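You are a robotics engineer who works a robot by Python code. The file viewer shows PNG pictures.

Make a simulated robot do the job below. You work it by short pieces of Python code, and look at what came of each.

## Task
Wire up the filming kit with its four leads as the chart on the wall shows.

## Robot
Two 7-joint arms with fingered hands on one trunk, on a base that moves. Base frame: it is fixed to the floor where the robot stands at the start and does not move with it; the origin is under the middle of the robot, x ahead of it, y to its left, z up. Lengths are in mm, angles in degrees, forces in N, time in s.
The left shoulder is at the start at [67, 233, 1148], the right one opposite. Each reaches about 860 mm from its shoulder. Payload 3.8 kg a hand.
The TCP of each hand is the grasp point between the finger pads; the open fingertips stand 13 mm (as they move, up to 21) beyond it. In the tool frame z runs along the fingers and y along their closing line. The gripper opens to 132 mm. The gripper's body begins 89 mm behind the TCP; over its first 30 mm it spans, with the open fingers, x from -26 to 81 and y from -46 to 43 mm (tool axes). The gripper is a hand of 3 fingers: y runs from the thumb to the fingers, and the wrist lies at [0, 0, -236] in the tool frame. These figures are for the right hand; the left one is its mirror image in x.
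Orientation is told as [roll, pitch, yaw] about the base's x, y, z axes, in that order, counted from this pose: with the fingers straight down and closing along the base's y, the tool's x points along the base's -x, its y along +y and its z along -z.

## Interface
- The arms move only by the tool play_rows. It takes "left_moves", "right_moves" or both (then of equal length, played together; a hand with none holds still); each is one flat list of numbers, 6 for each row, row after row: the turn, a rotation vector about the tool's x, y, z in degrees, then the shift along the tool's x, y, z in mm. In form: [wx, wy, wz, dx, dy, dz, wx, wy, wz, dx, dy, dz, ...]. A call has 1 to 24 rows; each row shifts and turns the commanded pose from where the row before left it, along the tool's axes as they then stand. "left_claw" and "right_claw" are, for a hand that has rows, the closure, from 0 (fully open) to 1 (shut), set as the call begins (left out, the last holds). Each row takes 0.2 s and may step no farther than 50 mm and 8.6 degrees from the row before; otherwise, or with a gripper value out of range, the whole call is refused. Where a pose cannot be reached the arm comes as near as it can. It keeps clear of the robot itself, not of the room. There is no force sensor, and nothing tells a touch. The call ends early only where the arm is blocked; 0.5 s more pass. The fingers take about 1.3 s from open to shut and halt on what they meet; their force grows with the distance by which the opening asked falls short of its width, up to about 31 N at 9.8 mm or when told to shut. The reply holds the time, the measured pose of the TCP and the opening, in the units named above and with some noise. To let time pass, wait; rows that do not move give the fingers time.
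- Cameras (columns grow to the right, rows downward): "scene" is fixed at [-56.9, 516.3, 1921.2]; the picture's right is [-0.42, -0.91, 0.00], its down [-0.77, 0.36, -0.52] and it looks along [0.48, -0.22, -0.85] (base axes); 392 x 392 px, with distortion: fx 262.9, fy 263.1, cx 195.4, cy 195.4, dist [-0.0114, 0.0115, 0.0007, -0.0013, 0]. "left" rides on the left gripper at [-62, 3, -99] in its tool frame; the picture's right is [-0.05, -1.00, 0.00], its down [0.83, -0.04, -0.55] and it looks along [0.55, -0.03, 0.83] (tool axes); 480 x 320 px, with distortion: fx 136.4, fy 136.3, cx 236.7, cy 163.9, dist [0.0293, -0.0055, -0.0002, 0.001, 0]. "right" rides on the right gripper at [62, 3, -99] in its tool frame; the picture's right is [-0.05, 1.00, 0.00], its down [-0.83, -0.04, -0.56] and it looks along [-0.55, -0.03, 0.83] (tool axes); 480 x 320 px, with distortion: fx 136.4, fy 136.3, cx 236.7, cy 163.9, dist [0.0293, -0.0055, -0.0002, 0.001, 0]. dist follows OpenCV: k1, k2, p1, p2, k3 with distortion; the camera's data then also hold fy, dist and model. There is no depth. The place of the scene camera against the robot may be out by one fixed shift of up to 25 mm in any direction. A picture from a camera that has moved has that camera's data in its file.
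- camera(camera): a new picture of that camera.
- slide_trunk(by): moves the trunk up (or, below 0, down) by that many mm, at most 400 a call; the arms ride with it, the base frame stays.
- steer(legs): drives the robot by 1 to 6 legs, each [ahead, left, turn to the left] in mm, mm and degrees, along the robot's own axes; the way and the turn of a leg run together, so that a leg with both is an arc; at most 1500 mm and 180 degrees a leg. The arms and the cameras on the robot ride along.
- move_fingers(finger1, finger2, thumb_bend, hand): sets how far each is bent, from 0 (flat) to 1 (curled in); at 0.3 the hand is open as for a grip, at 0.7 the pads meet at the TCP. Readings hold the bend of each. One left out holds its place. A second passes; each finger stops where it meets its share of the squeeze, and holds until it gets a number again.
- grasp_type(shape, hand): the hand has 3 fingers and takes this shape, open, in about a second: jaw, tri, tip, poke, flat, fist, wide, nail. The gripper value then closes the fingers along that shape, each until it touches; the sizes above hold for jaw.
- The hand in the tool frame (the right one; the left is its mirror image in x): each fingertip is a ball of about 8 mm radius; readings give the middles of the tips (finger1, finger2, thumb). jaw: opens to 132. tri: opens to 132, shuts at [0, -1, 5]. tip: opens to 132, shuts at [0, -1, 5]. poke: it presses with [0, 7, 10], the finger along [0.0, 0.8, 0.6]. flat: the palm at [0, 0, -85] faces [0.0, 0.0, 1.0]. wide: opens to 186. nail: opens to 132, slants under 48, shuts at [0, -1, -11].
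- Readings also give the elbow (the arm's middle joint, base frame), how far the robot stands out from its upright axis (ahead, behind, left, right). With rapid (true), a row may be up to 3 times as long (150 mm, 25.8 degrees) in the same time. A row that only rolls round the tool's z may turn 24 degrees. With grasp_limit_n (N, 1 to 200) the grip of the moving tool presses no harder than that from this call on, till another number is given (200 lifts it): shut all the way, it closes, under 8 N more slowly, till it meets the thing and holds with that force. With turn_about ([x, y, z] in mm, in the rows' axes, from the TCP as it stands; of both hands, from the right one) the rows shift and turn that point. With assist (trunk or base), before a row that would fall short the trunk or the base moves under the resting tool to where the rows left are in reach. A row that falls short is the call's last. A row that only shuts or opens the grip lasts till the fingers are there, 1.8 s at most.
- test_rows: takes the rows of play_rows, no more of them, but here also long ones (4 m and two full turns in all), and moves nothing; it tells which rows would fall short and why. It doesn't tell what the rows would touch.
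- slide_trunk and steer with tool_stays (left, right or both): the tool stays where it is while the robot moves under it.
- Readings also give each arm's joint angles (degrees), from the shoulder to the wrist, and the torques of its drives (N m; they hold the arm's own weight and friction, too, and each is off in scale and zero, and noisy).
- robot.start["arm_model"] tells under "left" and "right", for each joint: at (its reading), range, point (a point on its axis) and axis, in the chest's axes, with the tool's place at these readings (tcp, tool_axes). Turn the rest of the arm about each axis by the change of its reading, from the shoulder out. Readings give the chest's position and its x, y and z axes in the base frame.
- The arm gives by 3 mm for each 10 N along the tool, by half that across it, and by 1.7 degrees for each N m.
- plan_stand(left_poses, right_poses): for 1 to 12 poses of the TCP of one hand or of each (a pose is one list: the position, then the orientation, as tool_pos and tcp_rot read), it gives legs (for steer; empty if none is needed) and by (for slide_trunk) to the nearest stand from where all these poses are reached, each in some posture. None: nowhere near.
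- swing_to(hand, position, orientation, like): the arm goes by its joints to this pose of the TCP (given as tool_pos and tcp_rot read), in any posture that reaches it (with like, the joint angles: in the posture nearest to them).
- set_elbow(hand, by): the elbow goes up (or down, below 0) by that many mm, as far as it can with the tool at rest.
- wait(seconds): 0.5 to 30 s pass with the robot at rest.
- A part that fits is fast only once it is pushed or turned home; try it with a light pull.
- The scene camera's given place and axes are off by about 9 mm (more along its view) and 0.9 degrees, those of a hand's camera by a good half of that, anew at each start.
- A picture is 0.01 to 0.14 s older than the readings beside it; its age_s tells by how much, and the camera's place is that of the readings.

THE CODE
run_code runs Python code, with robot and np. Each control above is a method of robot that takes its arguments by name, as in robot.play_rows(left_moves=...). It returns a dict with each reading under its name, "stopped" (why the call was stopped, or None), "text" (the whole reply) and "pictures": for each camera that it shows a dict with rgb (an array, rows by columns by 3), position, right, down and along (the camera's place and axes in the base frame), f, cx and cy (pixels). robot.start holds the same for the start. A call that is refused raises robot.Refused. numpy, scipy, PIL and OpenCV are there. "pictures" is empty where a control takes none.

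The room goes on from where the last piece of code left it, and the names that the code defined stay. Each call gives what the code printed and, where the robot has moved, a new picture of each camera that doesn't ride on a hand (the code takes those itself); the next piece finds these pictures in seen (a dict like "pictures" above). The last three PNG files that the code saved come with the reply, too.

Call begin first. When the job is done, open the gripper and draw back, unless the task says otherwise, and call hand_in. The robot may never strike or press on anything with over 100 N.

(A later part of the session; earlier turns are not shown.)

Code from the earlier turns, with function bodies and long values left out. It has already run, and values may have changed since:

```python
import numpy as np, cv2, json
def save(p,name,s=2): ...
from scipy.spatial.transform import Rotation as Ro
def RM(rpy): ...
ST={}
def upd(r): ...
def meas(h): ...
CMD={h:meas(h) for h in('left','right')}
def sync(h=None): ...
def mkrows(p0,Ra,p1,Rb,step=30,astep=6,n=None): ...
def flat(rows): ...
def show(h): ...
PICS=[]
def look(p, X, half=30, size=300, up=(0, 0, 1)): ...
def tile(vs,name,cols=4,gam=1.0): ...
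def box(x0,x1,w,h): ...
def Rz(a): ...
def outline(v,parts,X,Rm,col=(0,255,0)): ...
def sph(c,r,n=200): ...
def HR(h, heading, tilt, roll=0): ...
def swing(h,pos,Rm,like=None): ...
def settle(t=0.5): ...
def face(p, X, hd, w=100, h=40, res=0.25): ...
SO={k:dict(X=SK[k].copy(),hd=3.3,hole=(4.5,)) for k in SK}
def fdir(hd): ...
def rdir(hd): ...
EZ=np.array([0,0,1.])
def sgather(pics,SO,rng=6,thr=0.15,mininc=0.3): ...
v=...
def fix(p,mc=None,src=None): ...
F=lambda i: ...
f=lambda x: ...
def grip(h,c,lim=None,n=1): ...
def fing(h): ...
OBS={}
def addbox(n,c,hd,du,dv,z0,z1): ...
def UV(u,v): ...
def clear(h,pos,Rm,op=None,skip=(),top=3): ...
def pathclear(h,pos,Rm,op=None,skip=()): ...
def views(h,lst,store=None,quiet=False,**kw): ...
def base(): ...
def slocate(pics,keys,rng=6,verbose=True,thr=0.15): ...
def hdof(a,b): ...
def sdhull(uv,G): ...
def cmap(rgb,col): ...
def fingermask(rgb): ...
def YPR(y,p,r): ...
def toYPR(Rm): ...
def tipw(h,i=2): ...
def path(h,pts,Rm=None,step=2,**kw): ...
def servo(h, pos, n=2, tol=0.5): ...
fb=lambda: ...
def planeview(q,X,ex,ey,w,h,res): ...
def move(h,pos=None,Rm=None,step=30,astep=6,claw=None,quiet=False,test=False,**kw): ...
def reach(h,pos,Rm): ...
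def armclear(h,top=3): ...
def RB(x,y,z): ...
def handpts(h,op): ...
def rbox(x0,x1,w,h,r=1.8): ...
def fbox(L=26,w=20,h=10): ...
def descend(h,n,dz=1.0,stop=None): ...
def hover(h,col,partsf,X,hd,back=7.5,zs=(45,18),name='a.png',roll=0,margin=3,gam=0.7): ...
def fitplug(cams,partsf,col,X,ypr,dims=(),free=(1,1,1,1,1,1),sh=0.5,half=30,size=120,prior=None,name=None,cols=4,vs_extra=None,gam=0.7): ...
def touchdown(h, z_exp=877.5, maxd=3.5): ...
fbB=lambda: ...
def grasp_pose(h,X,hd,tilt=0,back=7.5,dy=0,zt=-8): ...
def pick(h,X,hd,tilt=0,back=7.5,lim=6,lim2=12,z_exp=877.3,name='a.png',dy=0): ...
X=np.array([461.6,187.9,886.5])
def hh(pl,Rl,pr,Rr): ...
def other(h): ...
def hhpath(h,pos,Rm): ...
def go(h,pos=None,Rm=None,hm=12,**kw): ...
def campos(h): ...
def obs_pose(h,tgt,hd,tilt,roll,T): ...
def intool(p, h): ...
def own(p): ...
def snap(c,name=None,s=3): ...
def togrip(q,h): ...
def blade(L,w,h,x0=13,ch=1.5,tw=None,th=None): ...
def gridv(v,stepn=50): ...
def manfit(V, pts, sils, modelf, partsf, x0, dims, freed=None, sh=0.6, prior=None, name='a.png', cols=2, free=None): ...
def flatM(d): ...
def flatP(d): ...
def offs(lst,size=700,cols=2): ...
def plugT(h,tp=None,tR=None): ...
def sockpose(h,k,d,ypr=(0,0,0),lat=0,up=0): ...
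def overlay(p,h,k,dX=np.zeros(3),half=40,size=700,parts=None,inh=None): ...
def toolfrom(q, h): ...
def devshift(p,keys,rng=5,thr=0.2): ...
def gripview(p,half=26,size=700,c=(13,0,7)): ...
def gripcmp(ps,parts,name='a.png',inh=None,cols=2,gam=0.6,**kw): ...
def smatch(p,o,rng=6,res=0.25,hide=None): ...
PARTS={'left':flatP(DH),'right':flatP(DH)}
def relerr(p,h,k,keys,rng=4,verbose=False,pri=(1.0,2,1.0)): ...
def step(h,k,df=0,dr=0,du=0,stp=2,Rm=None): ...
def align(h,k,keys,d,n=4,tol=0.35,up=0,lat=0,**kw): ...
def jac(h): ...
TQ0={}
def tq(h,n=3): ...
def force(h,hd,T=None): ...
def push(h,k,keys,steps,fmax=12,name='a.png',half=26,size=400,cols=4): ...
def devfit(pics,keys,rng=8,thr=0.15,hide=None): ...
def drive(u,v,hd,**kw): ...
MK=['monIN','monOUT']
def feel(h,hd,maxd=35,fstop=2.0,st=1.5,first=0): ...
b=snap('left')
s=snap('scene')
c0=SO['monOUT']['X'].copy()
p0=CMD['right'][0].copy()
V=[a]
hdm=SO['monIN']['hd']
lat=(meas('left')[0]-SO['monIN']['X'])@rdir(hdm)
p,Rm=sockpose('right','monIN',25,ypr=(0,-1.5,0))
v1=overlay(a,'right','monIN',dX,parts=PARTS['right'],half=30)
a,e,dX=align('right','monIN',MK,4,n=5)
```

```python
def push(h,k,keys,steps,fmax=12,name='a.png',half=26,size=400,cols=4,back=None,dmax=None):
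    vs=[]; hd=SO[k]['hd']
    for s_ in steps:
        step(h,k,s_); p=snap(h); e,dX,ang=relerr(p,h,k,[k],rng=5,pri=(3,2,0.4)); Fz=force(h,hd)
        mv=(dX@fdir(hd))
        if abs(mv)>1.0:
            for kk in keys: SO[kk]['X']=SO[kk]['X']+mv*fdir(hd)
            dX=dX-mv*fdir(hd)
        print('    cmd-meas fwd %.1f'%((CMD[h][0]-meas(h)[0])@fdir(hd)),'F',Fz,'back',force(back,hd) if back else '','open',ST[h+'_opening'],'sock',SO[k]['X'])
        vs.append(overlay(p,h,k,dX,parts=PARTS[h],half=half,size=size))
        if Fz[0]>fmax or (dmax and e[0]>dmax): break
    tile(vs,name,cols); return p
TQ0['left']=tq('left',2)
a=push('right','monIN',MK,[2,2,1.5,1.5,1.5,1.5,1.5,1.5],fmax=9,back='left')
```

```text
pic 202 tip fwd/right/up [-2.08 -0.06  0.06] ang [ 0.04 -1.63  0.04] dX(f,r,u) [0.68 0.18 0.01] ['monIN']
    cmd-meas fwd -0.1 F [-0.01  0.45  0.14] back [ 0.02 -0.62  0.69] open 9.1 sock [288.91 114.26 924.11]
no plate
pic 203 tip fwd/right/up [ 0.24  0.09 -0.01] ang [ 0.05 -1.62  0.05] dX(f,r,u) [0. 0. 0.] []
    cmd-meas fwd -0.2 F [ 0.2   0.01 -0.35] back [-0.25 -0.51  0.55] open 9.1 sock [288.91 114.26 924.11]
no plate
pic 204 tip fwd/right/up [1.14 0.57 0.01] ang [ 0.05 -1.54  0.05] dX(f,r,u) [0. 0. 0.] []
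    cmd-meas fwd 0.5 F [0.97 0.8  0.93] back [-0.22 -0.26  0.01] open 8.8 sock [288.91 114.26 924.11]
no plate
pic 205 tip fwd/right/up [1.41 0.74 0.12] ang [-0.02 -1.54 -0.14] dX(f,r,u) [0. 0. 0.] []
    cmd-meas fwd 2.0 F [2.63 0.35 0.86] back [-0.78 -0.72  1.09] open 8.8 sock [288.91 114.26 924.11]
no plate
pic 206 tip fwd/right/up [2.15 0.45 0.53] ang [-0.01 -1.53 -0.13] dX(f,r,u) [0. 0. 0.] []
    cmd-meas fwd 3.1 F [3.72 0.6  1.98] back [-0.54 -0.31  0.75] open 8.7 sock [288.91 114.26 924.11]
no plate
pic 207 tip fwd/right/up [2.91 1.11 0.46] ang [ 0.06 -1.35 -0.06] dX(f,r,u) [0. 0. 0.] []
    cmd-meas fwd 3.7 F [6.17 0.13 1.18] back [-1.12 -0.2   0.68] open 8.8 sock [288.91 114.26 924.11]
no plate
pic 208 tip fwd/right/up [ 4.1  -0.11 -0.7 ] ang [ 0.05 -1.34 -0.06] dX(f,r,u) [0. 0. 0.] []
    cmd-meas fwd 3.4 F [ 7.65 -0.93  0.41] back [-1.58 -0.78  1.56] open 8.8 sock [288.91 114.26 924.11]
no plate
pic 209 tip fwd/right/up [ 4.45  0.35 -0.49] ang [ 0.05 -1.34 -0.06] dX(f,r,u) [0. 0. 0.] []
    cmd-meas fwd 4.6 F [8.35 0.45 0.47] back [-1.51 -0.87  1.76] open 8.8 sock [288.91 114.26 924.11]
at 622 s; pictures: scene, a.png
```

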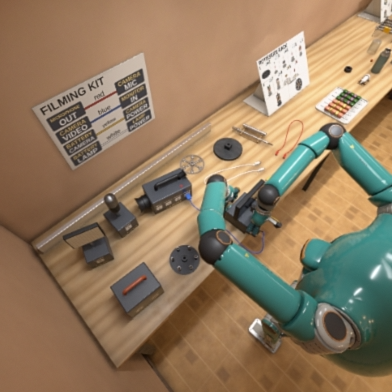

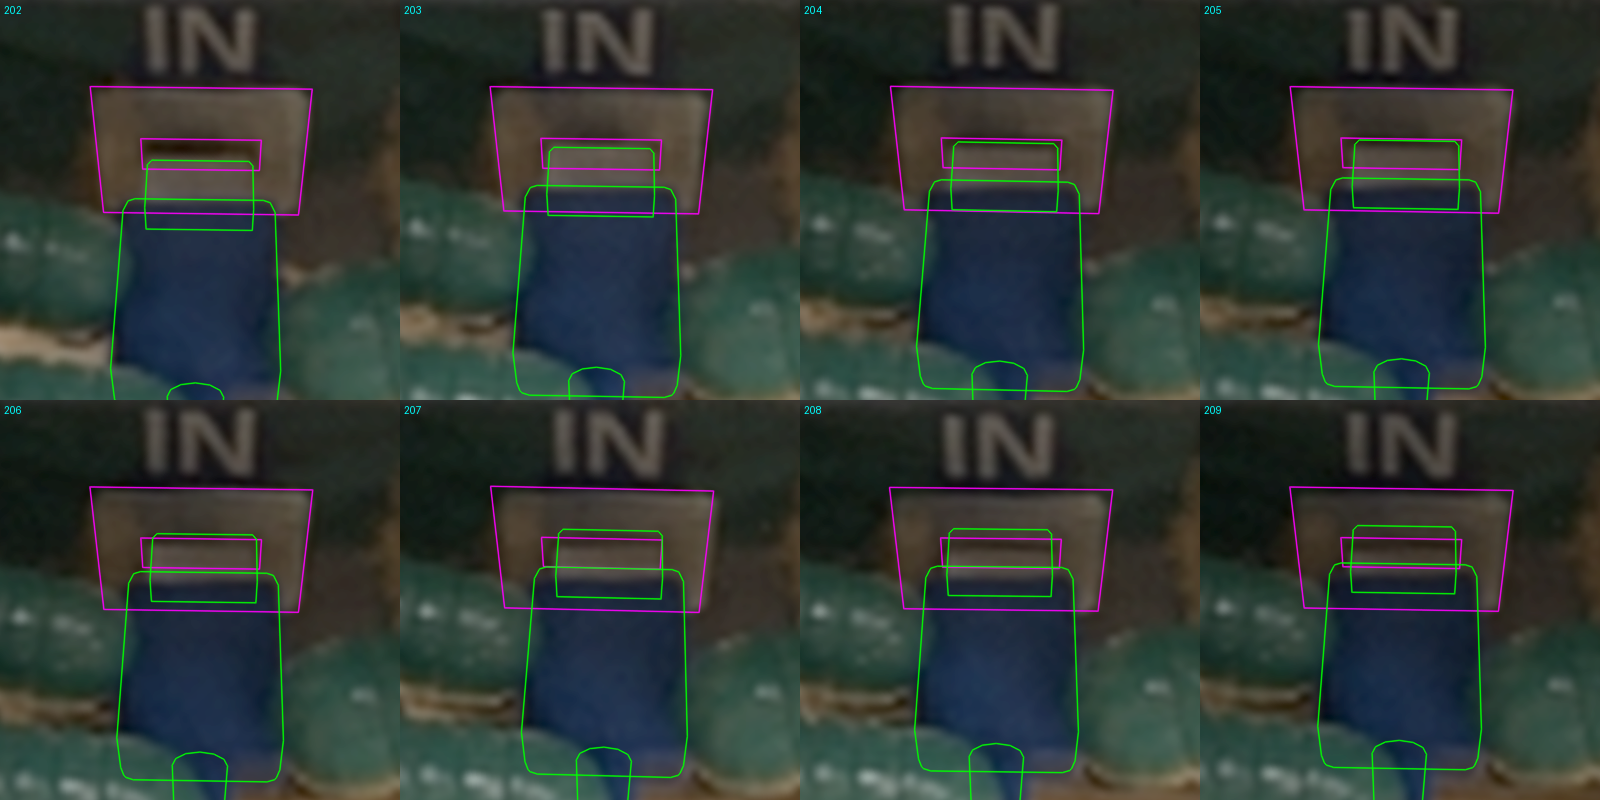

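```python
grip('right',1,lim=20); settle(); print(force('right',hdm)); fing('right'); b=snap('right')
gripcmp([PICS[201],a,b],PARTS['right'],'b.png',size=520,cols=3,gam=0.5)
a=push('right','monIN',MK,[1.5]*6,fmax=13,back='left',cols=3,size=500)
```

```text
[8.03 0.02 0.53]
right nail open 8.2 bend [0.74, 0.71, 0.55] tips [[11.5, 7.9, -9.8], [-12.4, 14.5, -10.1], [0.1, -15.8, -12.2]]
no plate
pic 211 tip fwd/right/up [ 5.85  1.12 -0.4 ] ang [-0.03 -1.24  0.02] dX(f,r,u) [0. 0. 0.] []
    cmd-meas fwd 5.1 F [10.8  -0.81  0.64] back [-2.08 -0.72  1.75] open 7.9 sock [288.91 114.26 924.11]
SHORT ['t: 624.0', "right joints allow a turn about the tool's z of: [220.0, -160.0]", 'trunk travel left (down, up): [-456.0, 26.0]', 'robot x, y, heading: [-80.0, -32.9, 19.7]']
right pos [265.8 105.1 917.8] rpy [ 3.5  3.2 26.2] err [-5.39 -3.07  0.06] [-0.07  0.26 -0.05] open 7.9 j [112.8, 38.6, -93.4, 108.3, 102.3, -67.6, -7.3] elb [355.1, -177.3, 1248.4]
no plate
pic 212 tip fwd/right/up [ 6.24  0.97 -0.5 ] ang [-0.03 -1.24  0.02] dX(f,r,u) [0. 0. 0.] []
    cmd-meas fwd 6.2 F [11.8  -1.13  0.6 ] back [-2.02 -0.56  1.67] open 7.9 sock [288.91 114.26 924.11]
no plate
pic 213 tip fwd/right/up [ 9.18 -0.54  0.33] ang [ 0.07 -1.35 -0.14] dX(f,r,u) [0. 0. 0.] []
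    cmd-meas fwd 4.7 F [ 9.31 -1.26  0.36] back [-1.44 -0.38  1.36] open 8.0 sock [288.91 114.26 924.11]
SHORT ['t: 624.9', "right joints allow a turn about the tool's z of: [220.0, -160.0]", 'trunk travel left (down, up): [-456.0, 26.0]', 'robot x, y, heading: [-80.0, -32.8, 19.7]']
right pos [268.2 107.7 918.4] rpy [ 3.3  3.1 26.4] err [-5.75 -1.65  0.66] [-0.21  0.08  0.16] open 8.0 j [112.6, 38.5, -93.4, 107.7, 102.3, -67.6, -7.8] elb [354.9, -176.7, 1247.5]
no plate
pic 214 tip fwd/right/up [ 9.46 -0.51 -0.01] ang [ 0.16 -1.35 -0.14] dX(f,r,u) [0. 0. 0.] []
    cmd-meas fwd 5.9 F [10.44 -1.04 -0.93] back [-1.77  0.04  0.86] open 8.0 sock [288.91 114.26 924.11]
SHORT ['t: 625.2', "right joints allow a turn about the tool's z of: [220.0, -160.0]", 'trunk travel left (down, up): [-456.0, 26.0]', 'robot x, y, heading: [-80.0, -32.8, 19.7]']
right pos [267.8 106.5 918. ] rpy [ 3.3  3.1 26.4] err [-7.53 -3.44  0.26] [-0.21  0.08  0.16] open 8.0 j [112.6, 38.5, -93.4, 107.5, 102.4, -67.7, -8.0] elb [354.9, -176.7, 1247.5]
no plate
pic 215 tip fwd/right/up [ 8.78  0.2  -0.17] ang [ 0.17 -1.35 -0.15] dX(f,r,u) [0. 0. 0.] []
    cmd-meas fwd 8.3 F [12.2  -0.12  0.63] back [-2.33 -1.1   2.32] open 8.0 sock [288.91 114.26 924.11]
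SHORT ['t: 625.5', "right joints allow a turn about the tool's z of: [220.0, -160.0]", 'trunk travel left (down, up): [-456.0, 26.0]', 'robot x, y, heading: [-80.0, -32.8, 19.7]']
right pos [267.9 106.7 918.1] rpy [ 3.4  3.1 26.5] err [-8.81 -3.83  0.36] [-0.12  0.12  0.26] open 8.0 j [112.6, 38.4, -93.3, 107.3, 102.6, -67.8, -8.1] elb [354.9, -176.7, 1247.5]
no plate
pic 216 tip fwd/right/up [ 9.03 -0.07 -0.09] ang [ 0.25 -1.33 -0.06] dX(f,r,u) [0. 0. 0.] []
    cmd-meas fwd 9.6 F [15.32 -1.74 -0.26] back [-2.26 -0.59  1.87] open 8.0 sock [288.91 114.26 924.11]
at 626 s; pictures: scene, b.png, a.png
```

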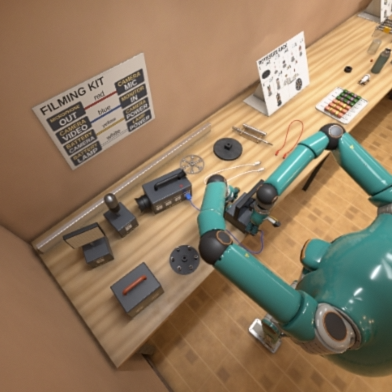

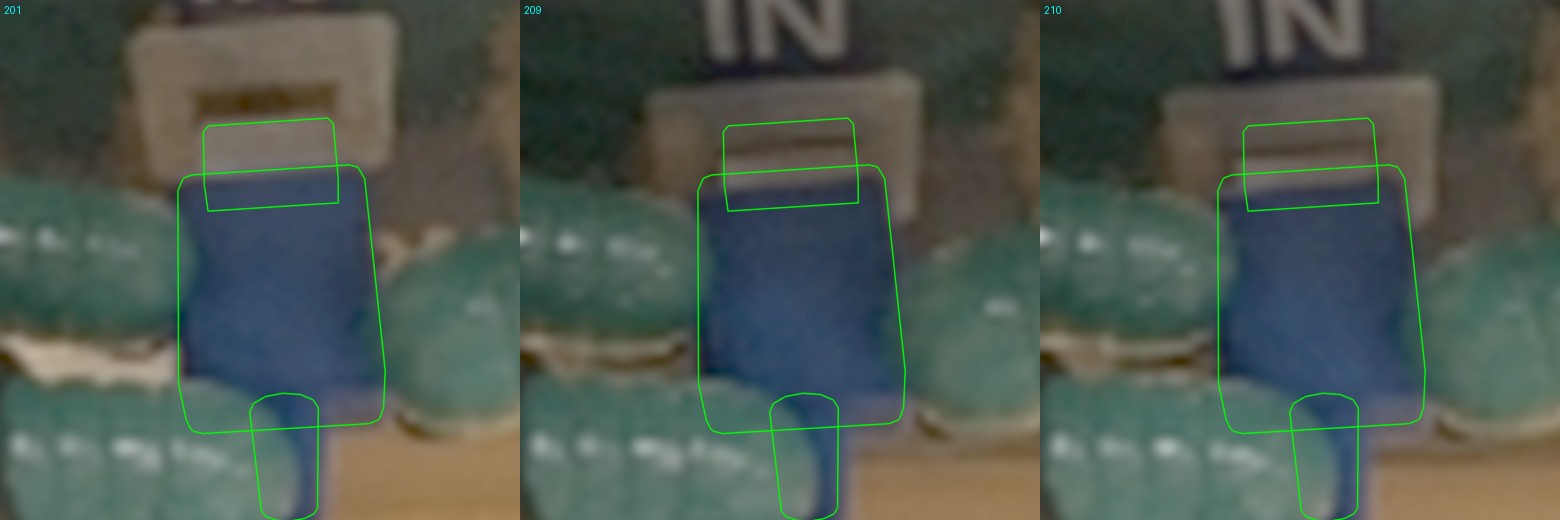

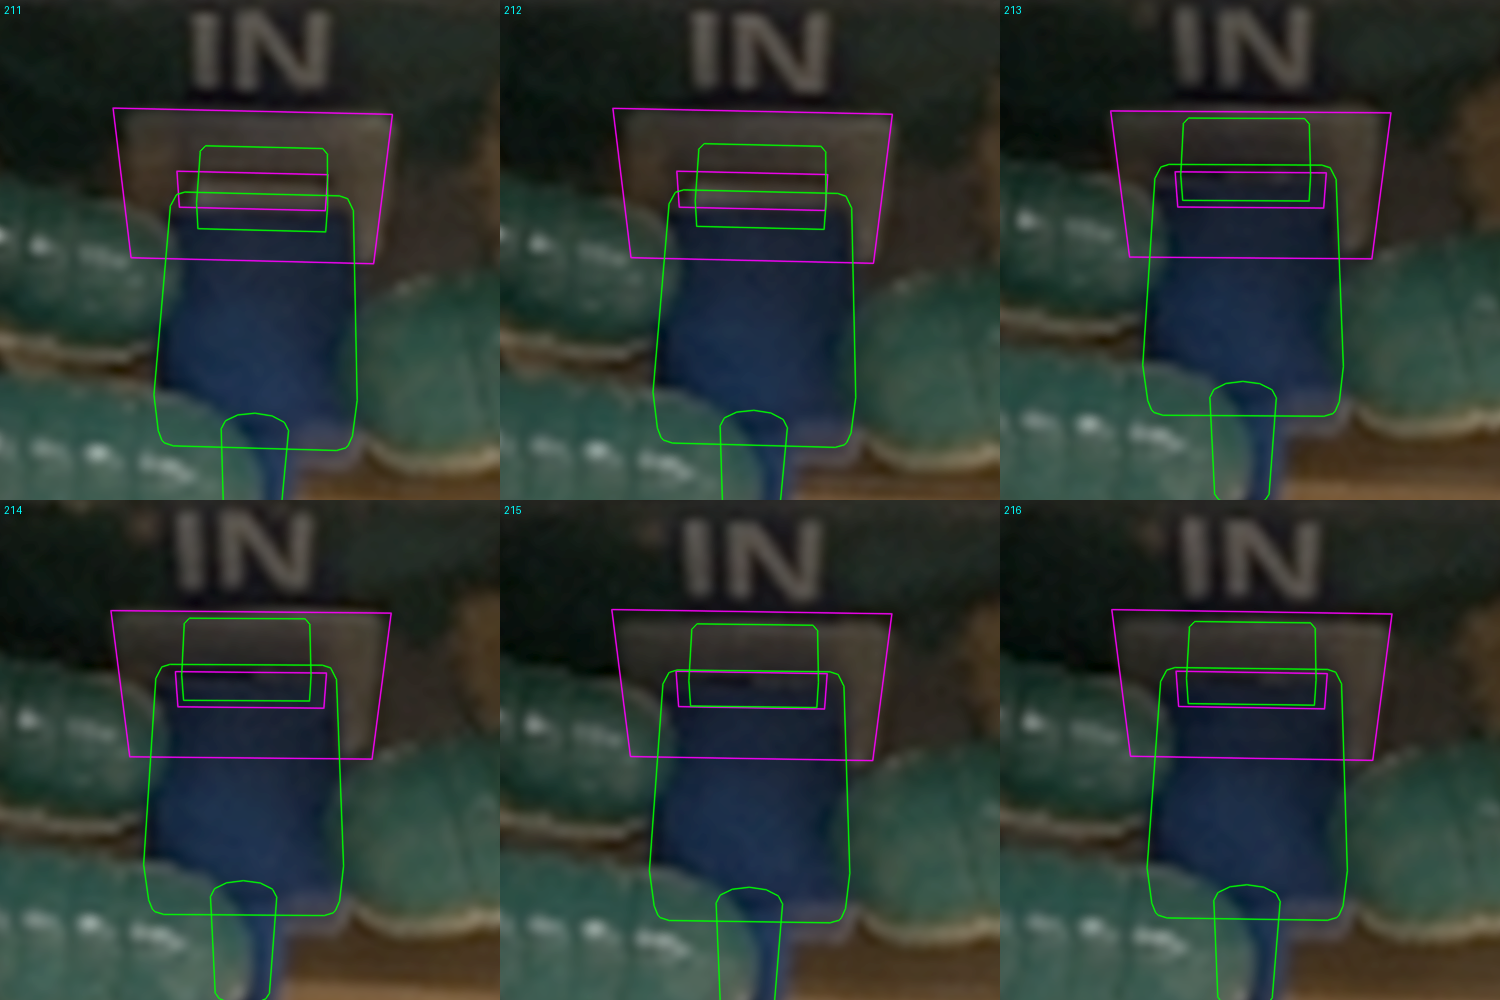

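```python
def move(h,pos=None,Rm=None,step=30,astep=6,claw=None,quiet=False,test=False,tol=6,**kw):
    p0,Ra=CMD[h]
    p1=p0.copy() if pos is None else np.array(pos,float)
    Rb=Ra if Rm is None else (RM(Rm) if np.ndim(Rm)==1 else np.array(Rm))
    rows=mkrows(p0,Ra,p1,Rb,step,astep)
    for i in range(0,len(rows),24):
        a={h+'_moves':flat(rows[i:i+24])}; a.update(kw)
        if claw is not None: a[h+'_claw']=float(claw)
        r=upd(robot.play_rows(**a))
        if r['stopped']:
            print('STOPPED',r['stopped']); CMD[h]=(p1,Rb); show(h); sync(h); return False
    CMD[h]=(p1,Rb); p,Rm_=meas(h)
    if np.linalg.norm(p-p1)>tol or np.degrees(Ro.from_matrix(Rm_@Rb.T).magnitude())>2.5:
        print('SHORT'); show(h); return False
    if not quiet: show(h)
    return True
def step(h,k,df=0,dr=0,du=0,stp=2,Rm=None):
    hd=SO[k]['hd']; return move(h,CMD[h][0]+df*fdir(hd)+dr*rdir(hd)+du*EZ,Rm,step=stp,quiet=True,tol=25)
def ease(h,k,f=1.0,st=1.5,n=14):
    log=[]
    for i in range(n):
        step(h,k,-st); Fz=force(h,SO[k]['hd']); log.append((round(float(Fz[0]),1),round(float((meas(h)[0]-SO[k]['X'])@fdir(SO[k]['hd'])),1)))
        if Fz[0]<f: break
    print('ease',log)
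ease('right','monIN'); a=snap('right'); grip('right',0.78); settle(1); b=snap('right')
step('right','monIN',-5,0,4); step('right','monIN',-5,0,30,stp=6); show('right')
go('right',CMD['right'][0]-20*fdir(hdm)+[0,0,30],quiet=True,margin=2)
# camera above the face, hand to the right of the plug
Rv=HR('right',hdm-90,0,-0); Pv=SO['monIN']['X']-32*fdir(hdm)+70*rdir(hdm)+[0,0,40]
for roll in(0,10,20): print(roll,clear('right',Pv,HR('right',hdm-90,0,roll)))
tile([look(fix(p),SO['monIN']['X'],35,520) for p in(a,b)],'a.png',3,gam=0.5)
```

```text
ease [(15.0, -22.2), (11.2, -22.3), (7.9, -22.4), (5.3, -21.5), (1.5, -21.5), (-3.8, -23.2)]
right pos [259.6 102.6 953.5] rpy [ 3.5  2.8 26.3] err [ 0.36 -0.46  1.76] [ 0.1  -0.1   0.05] open 29.1 j [116.6, 40.7, -91.2, 110.5, 105.9, -69.7, -6.4] elb [347.3, -183.6, 1267.7]
0 [(6.0, 'screen'), (19.5, 'mon'), (88.1, 'bench')]
10 [(15.0, 'screen'), (23.7, 'mon'), (91.8, 'bench')]
20 [(25.5, 'screen'), (27.8, 'mon'), (88.2, 'bench')]
at 635 s; pictures: scene, a.png
```

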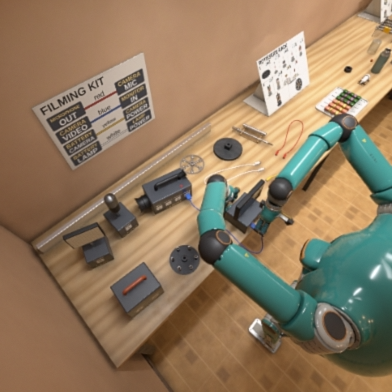

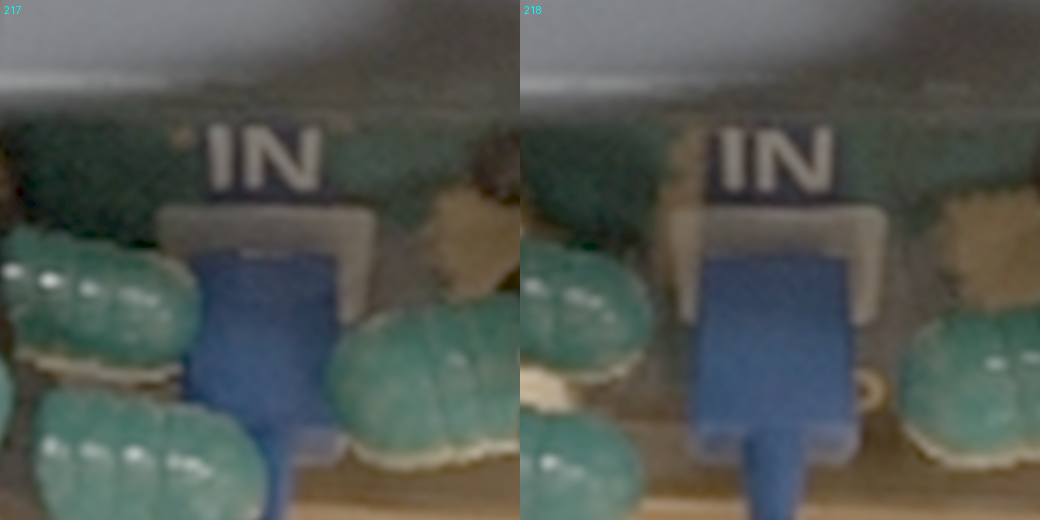

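```python
import inspect
Pv=SO['monIN']['X']-32*fdir(hdm)+70*rdir(hdm)+[0,0,40]
Rv=HR('right',hdm-90,0,15)
print(meas('right'), pathclear('right',Pv,Rv), hhpath('right',Pv,Rv), reach('right',Pv,Rv))
cp=Pv+Rv@campos('right'); print(cp,(cp-SO['monIN']['X'])@fdir(hdm),(cp-SO['monIN']['X'])@rdir(hdm))
for r in (-20,-15,15,20):
    Rv=HR('right',hdm-90,0,r); cp=Pv+Rv@campos('right'); print(r,clear('right',Pv,Rv),(cp-SO['monIN']['X'])@fdir(hdm),(cp-SO['monIN']['X'])@rdir(hdm),cp[2])
```

```text
(array([240.5,  95.8, 983.3]), array([[-0.9 , -0.44, -0.07],
       [-0.44,  0.9 ,  0.03],
       [ 0.05,  0.06, -1.  ]])) [(19.6, 'screen'), (25.8, 'mon'), (90.0, 'bench')] 90.85034022229826 (True, 'every row is in reach\nright fingertips at the last pose, as now bent (base frame): [[299.0, 54.0, 981.0], [308.0, 32.0, 981.0], [263.0, 26.0, 970.0]]')
[ 239.86   94.15 1070.88] -53.00914311257094 -0.8075286144755484
-20 [(-16.5, 'screen'), (3.5, 'mon'), (73.5, 'bench')] 12.031116851881045 -0.807528614475561 1063.624638057804
-15 [(-4.7, 'screen'), (7.6, 'mon'), (77.6, 'bench')] 3.190586074074756 -0.8075286144755601 1067.0835323063693
15 [(20.1, 'screen'), (25.8, 'mon'), (90.0, 'bench')] -53.00914311257094 -0.8075286144755484 1070.8834384954123
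20 [(25.5, 'screen'), (27.8, 'mon'), (88.2, 'bench')] -62.234822208617885 -0.8075286144755532 1068.646078651118
at 635 s; pictures: scene
```

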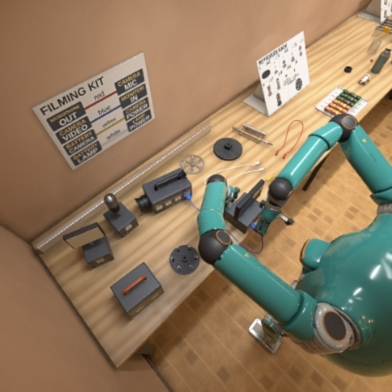

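```python
Pv=SO['monIN']['X']-28*fdir(hdm)+70*rdir(hdm)+[0,0,35]
Rv=HR('right',hdm-90,0,0)
cp=Pv+Rv@campos('right'); print(clear('right',Pv,Rv),(cp-SO['monIN']['X'])@fdir(hdm),(cp-SO['monIN']['X'])@rdir(hdm),cp[2])
print(pathclear('right',Pv,Rv))
go('right',Pv,Rv,margin=4,step=10); settle(); p=snap('right','b.png',2)
X=SO['monIN']['X']
v=look(fix(p),X-8*fdir(hdm),30,800,up=-rdir(hdm))
v2=outline(v,[box(0,0.1,28,24.8)],X,Rz(hdm),(255,0,255))
tile([v,v2],'a.png',2,gam=0.6)
```

```text
[(2.0, 'screen'), (13.6, 'mon'), (83.1, 'bench')] -20.65914494905545 -0.8075286144755636 1067.6829027564693
[(2.0, 'screen'), (13.6, 'mon'), (83.1, 'bench')]
Traceback (most recent call last):
  File "code104", line 5, in <module>
    go('right',Pv,Rv,margin=4,step=10); settle(); p=snap('right','b.png',2)
    ~~^^^^^^^^^^^^^^^^^^^^^^^^^^^^^^^^
  File "code69", line 17, in go
    return _go(h,pos,Rm,**kw)
  File "code36", line 29, in go
    if c[0][0]<margin: raise RuntimeError('too near: %s'%c)
                       ^^^^^^^^^^^^^^^^^^^^^^^^^^^^^^^^^^^^
RuntimeError: too near: [(2.0, 'screen'), (13.6, 'mon'), (83.1, 'bench')]
at 635 s; pictures: none, as the robot has not moved
```

```python
Pv=SO['monIN']['X']-35*fdir(hdm)+70*rdir(hdm)+[0,0,20]
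Rv=HR('right',hdm-90,0,0)
print(pathclear('right',Pv,Rv))
go('right',Pv,Rv,margin=4,step=10); settle(); p=snap('right','b.png',2)
X=SO['monIN']['X']
v=look(fix(p),X-8*fdir(hdm),30,800,up=-rdir(hdm))
v2=outline(v,[box(0,0.1,28,24.8)],X,Rz(hdm),(255,0,255))
tile([v,v2],'a.png',2,gam=0.6)
```

```text
[(-0.4, 'mon'), (9.0, 'screen'), (68.1, 'bench')]
Traceback (most recent call last):
  File "code105", line 4, in <module>
    go('right',Pv,Rv,margin=4,step=10); settle(); p=snap('right','b.png',2)
    ~~^^^^^^^^^^^^^^^^^^^^^^^^^^^^^^^^
  File "code69", line 17, in go
    return _go(h,pos,Rm,**kw)
  File "code36", line 29, in go
    if c[0][0]<margin: raise RuntimeError('too near: %s'%c)
                       ^^^^^^^^^^^^^^^^^^^^^^^^^^^^^^^^^^^^
RuntimeError: too near: [(-0.4, 'mon'), (9.0, 'screen'), (68.1, 'bench')]
at 635 s; pictures: none, as the robot has not moved
```

```python
Pv=SO['monIN']['X']-35*fdir(hdm)+70*rdir(hdm)+[0,0,34]
Rv=HR('right',hdm-90,0,0)
print(pathclear('right',Pv,Rv))
go('right',Pv,Rv,margin=4,step=10); settle(); p=snap('right','b.png',2)
X=SO['monIN']['X']
v=look(fix(p),X-8*fdir(hdm),30,800,up=-rdir(hdm))
v2=outline(v,[box(0,0.1,28,24.8)],X,Rz(hdm),(255,0,255))
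tile([v,v2],'a.png',2,gam=0.6)
```

```text
[(9.0, 'screen'), (13.6, 'mon'), (82.1, 'bench')]
right pos [283.3  35.5 959.6] rpy [  0.2   0.  -66.9] err [-0.96 -0.63  1.49] [ 0.08 -0.18 -0.06] open 29.1 j [126.4, 50.5, -103.9, 120.3, 107.0, -63.1, 83.9] elb [332.3, -232.9, 1319.2]
at 639 s; pictures: scene, b.png, a.png
```

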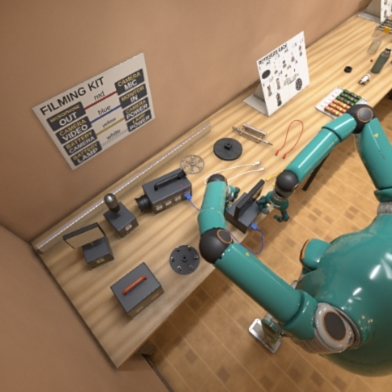

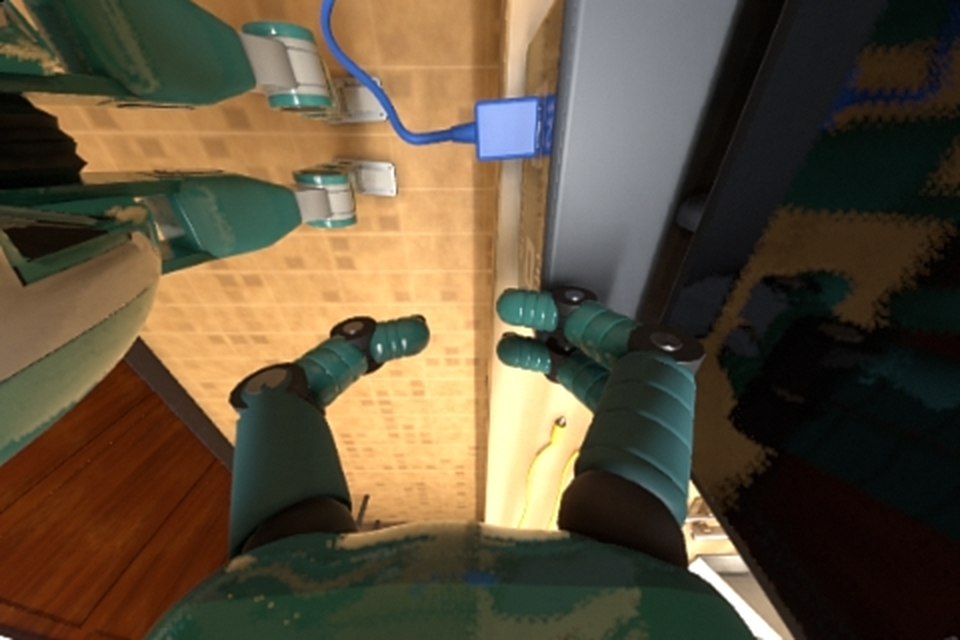

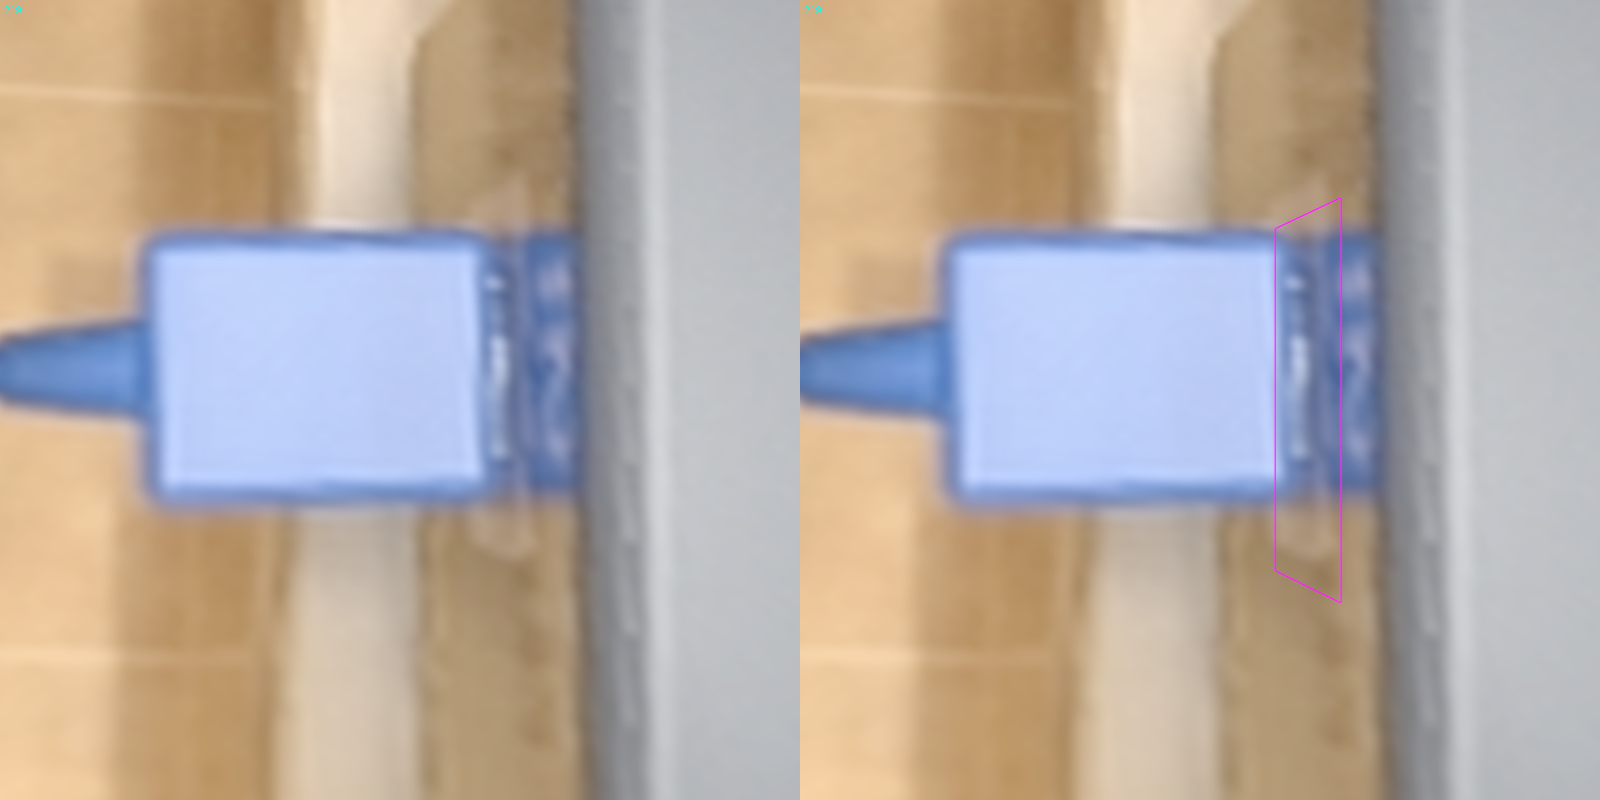

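```python
REFGAP=p; PvM,RvM=Pv,Rv
Xp,ypr,_,_=fitplug([fix(p)],fbB,'blue',SO['monIN']['X']-14*fdir(hdm),[hdm,0,0],free=(1,1,0,1,0,0))
print(Xp,ypr,(Xp-SO['monIN']['X'])@fdir(hdm),(Xp-SO['monIN']['X'])@rdir(hdm))
go('right',Pv-25*fdir(hdm)+[0,0,20],quiet=True)
G,Rg=grasp_pose('right',SO['monIN']['X']-14*fdir(hdm),hdm,15,back=9.5)
print(clear('right',G,Rg))
go('right',G-15*fdir(hdm)+[0,0,45],Rg,margin=5); grip('right',0.745); fing('right')
go('right',G-3*fdir(hdm)+[0,0,22],Rg,margin=1); servo('right',G-3*fdir(hdm)+[0,0,22]); settle(); p=snap('right')
Xp2,ypr2,_,_=fitplug([fix(p)],fbB,'blue',SO['monIN']['X']-14*fdir(hdm),[hdm,0,0],free=(1,1,0,1,0,0))
print(Xp2,ypr2,(Xp2-SO['monIN']['X'])@fdir(hdm),(Xp2-SO['monIN']['X'])@rdir(hdm))
tile([outline(look(fix(p),Xp2,40,700),fbB(),Xp2,YPR(*ypr2))],'a.png',1,gam=0.7)
```

```text
[279.82 112.99 924.11] [23.81  0.    0.  ] -8.852844751537175 -2.408117503969733
[(3.4, 'mon'), (38.5, 'bench'), (48.7, 'screen')]
right pos [255.3  99.8 958.5] rpy [  0.1 -14.9  23. ] err [-0.41 -0.25 -0.43] [ 0.05  0.13 -0.14] open 29.1 j [127.7, 37.8, -98.7, 123.3, 89.3, -65.6, 18.6] elb [325.7, -162.3, 1323.6]
right nail open 31.4 bend [0.65, 0.65, 0.47] tips [[12.1, 25.5, -10.7], [-12.6, 23.4, -11.6], [0.6, -26.2, -12.5]]
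right pos [266.2 103.2 935.7] rpy [  0.1 -15.   22.9] err [-0.55 -1.57 -0.23] [ 0.09  0.04 -0.24] open 31.4 j [125.8, 36.3, -101.6, 121.3, 86.2, -63.5, 18.5] elb [326.7, -153.5, 1307.9]
[276.86 109.29 924.11] [23.92  0.    0.  ] -13.030699846749837 -0.16877264746030388
at 647 s; pictures: scene, a.png
```

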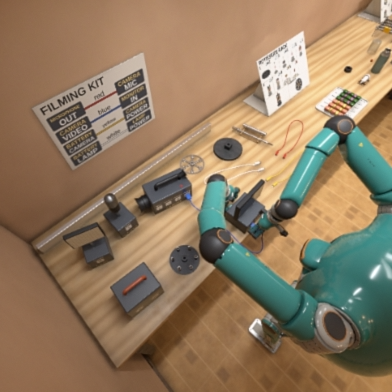

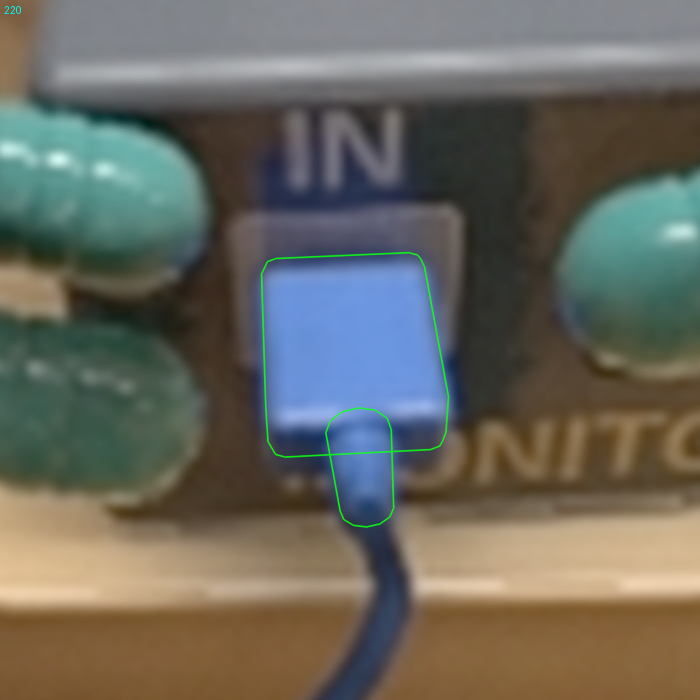

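```python
h='right'
G,Rg=grasp_pose(h,SO['monIN']['X']-14.2*fdir(hdm),hdm,15,back=9.5)
move(h,CMD[h][0]+(G-meas(h)[0]),step=4,quiet=True); servo(h,G); settle(); a=snap(h)
TQ0['right']=tq('right'); TQ0['left']=tq('left')
grip(h,1,lim=8); settle(1); grip(h,1,lim=25); settle(1); fing(h); b=snap(h)
print(force(h,hdm),force('left',hdm),meas(h)[0],G)
X=SO['monIN']['X']
tile([look(fix(p),X-12*fdir(hdm),36,700) for p in (a,b)],'a.png',2,gam=0.6)
```

```text
right nail open 9.2 bend [0.75, 0.71, 0.55] tips [[11.9, 7.3, -11.2], [-11.7, 14.8, -11.5], [0.1, -15.7, -12.9]]
[-0.14 -0.13 -0.44] [ 0.05 -0.26 -0.04] [269.5 105.7 913.2] [269.32 105.88 913.93]
at 656 s; pictures: scene, a.png
```

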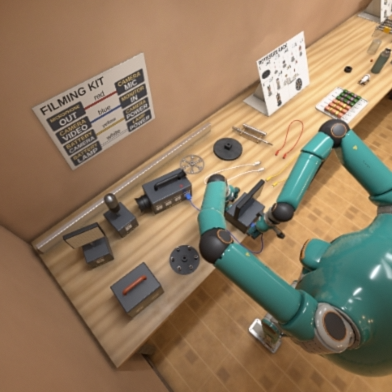

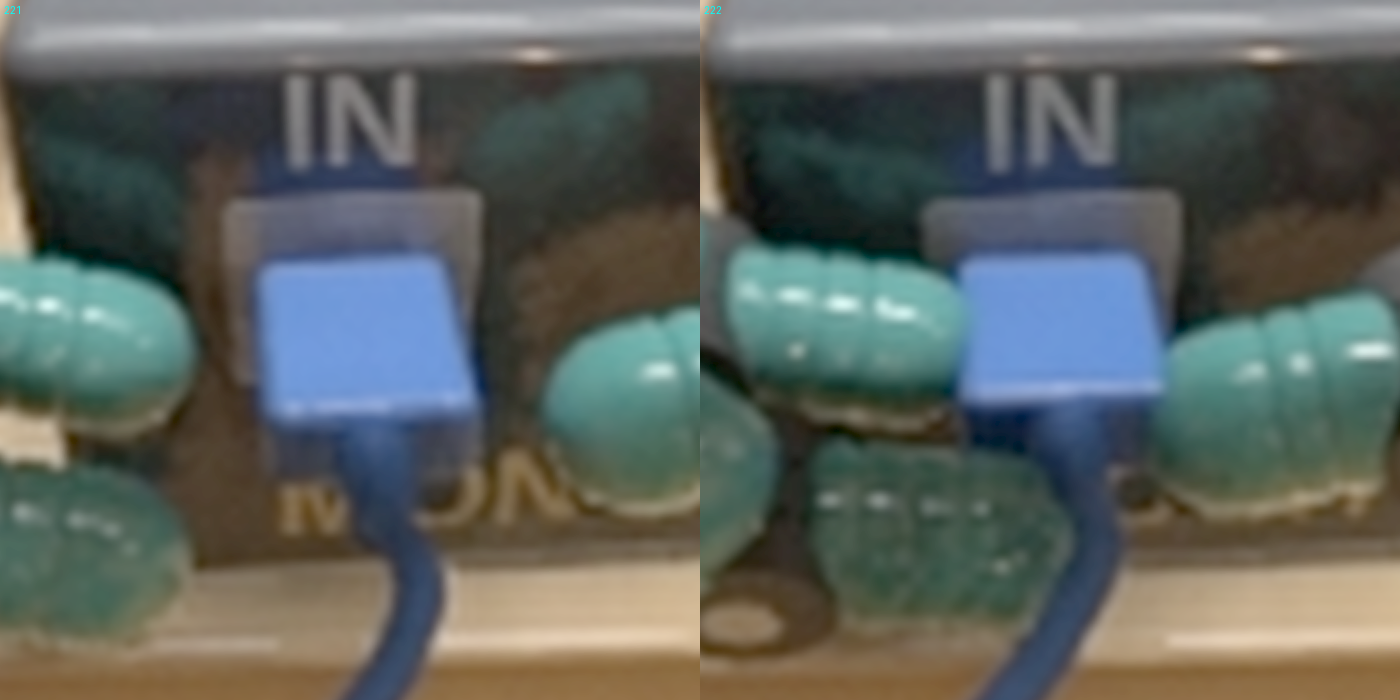

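```python
vs=[]; log=[]
for i in range(14):
    step(h,'monIN',2); Fz=force(h,hdm); Fb=force('left',hdm); m=meas(h)[0]
    log.append((round(float(Fz[0]),1),round(float(Fb[0]),1),round(float((m-G)@fdir(hdm)),1),ST[h+'_opening']))
    if i%2==1 or Fz[0]>21:
        p=snap(h); vs.append(look(fix(p),m+[0,0,11]+2*fdir(hdm),36,400))
    if Fz[0]>21 or (m-G)@fdir(hdm)>12: break
print(log); tile(vs,'a.png',4,gam=0.6)
```

```text
[(2.7, -0.6, 0.2, 9.2), (8.1, -1.4, 0.5, 9.2), (11.1, -1.8, 1.6, 9.2), (13.6, -2.0, 1.9, 9.6), (15.9, -3.5, 2.0, 9.7), (19.4, -6.2, 3.8, 9.7), (20.2, -8.5, 5.4, 9.7), (22.1, -9.7, 6.0, 9.7)]
at 660 s; pictures: scene, a.png
```

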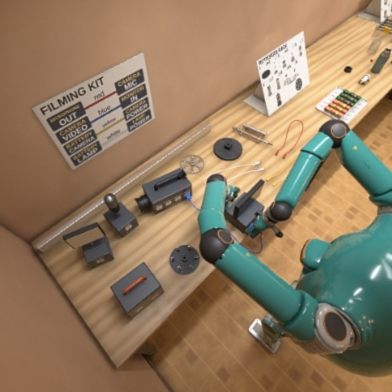

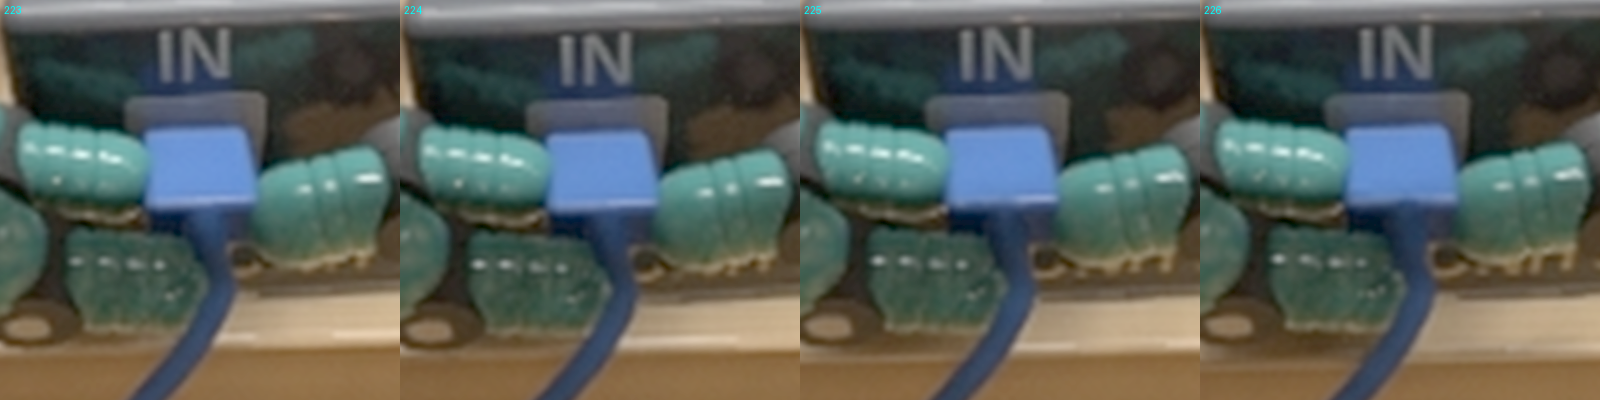

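```python
ease(h,'monIN',f=1.0,st=2)
a=snap(h); m0=meas(h)[0]; log=[]
for i in range(5):
    step(h,'monIN',-1.5); Fz=force(h,hdm); log.append((round(float(Fz[0]),1),round(float((meas(h)[0]-m0)@fdir(hdm)),1)))
    if Fz[0]<-5: break
b=snap(h); print(log)
for i in range(5):
    step(h,'monIN',1.5); Fz=force(h,hdm)
    if Fz[0]>2: break
ease(h,'monIN',f=1.0,st=1)
grip(h,0.745); settle(); fing(h); c=snap(h)
move(h,CMD[h][0]-8*fdir(hdm)+[0,0,30],step=5,quiet=True); settle(); d=snap(h)
devfit([d],MK)
tile([look(fix(p),m0+[0,0,11]+2*fdir(hdm),36,400) for p in(a,b,c,d)],'b.png',4,gam=0.6)
go(h,CMD[h][0]-15*fdir(hdm)+[0,0,25],quiet=True)
go(h,PvM-25*fdir(hdm)+[0,0,20],RvM,quiet=True); go(h,PvM+3*fdir(hdm),RvM,margin=4,step=10,quiet=True); settle(); p=snap(h)
tile([look(fix(q),SO['monIN']['X']-8*fdir(hdm),30,700,up=-rdir(hdm)) for q in(REFGAP,p)],'a.png',2,gam=0.6)
```

```text
ease [(17.4, -15.4), (13.9, -15.6), (10.4, -15.7), (7.1, -15.9), (5.6, -16.5), (1.9, -17.0), (0.4, -16.4)]
[(-1.6, -2.5), (-3.9, -1.7), (-5.1, -2.0)]
ease [(4.2, -18.2), (1.5, -18.3), (0.2, -18.4)]
right nail open 34.1 bend [0.64, 0.64, 0.49] tips [[12.4, 25.3, -10.1], [-11.8, 24.0, -11.1], [0.4, -26.4, -12.4]]
Traceback (most recent call last):
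  File "code110", line 13, in <module>
    devfit([d],MK)
    ~~~~~~^^^^^^^^
  File "code84", line 14, in devfit
    s=least_squares(lambda x: np.r_[np.concatenate([projf(q,T(x,SO[k]['X']))[0]-uv for q,k,uv in obs])/0.3,x[2]/0.5,x[3]/(10 if len(keys)>1 else 1e-3)],np.zeros(4),loss='soft_l1')
  File "code84", line 14, in <lambda>
    s=least_squares(lambda x: np.r_[np.concatenate([projf(q,T(x,SO[k]['X']))[0]-uv for q,k,uv in obs])/0.3,x[2]/0.5,x[3]/(10 if len(keys)>1 else 1e-3)],np.zeros(4),loss='soft_l1')
                                    ~~~~~~~~~~~~~~^^^^^^^^^^^^^^^^^^^^^^^^^^^^^^^^^^^^^^^^^^^^^^^^^^^^
ValueError: need at least one array to concatenate
at 672 s; pictures: scene
```

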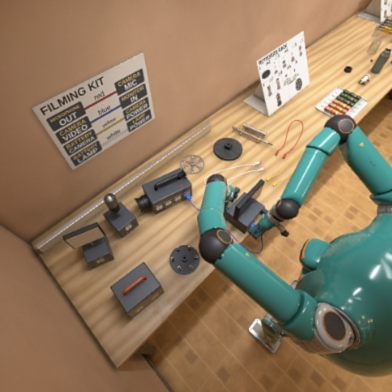

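```python
tile([look(fix(p),m0+[0,0,11]+2*fdir(hdm),36,400) for p in(a,b,c,d)],'b.png',4,gam=0.6)
for k in MK: SO[k]['X']=SO[k]['X']+3.5*fdir(hdm)
for k in('mon','screen'): OBS[k]['c']=OBS[k]['c']+3.5*fdir(hdm)
go(h,CMD[h][0]-15*fdir(hdm)+[0,0,25],quiet=True,margin=2)
go(h,PvM-25*fdir(hdm)+[0,0,20],RvM,quiet=True); go(h,PvM+3.5*fdir(hdm),RvM,margin=4,step=10,quiet=True); settle(); p=snap(h)
tile([look(fix(q),SO['monIN']['X']-dd*fdir(hdm),30,700,up=-rdir(hdm)) for q,dd in((REFGAP,11.5),(p,8))],'a.png',2,gam=0.6)
```

```text
at 678 s; pictures: scene, b.png, a.png
```

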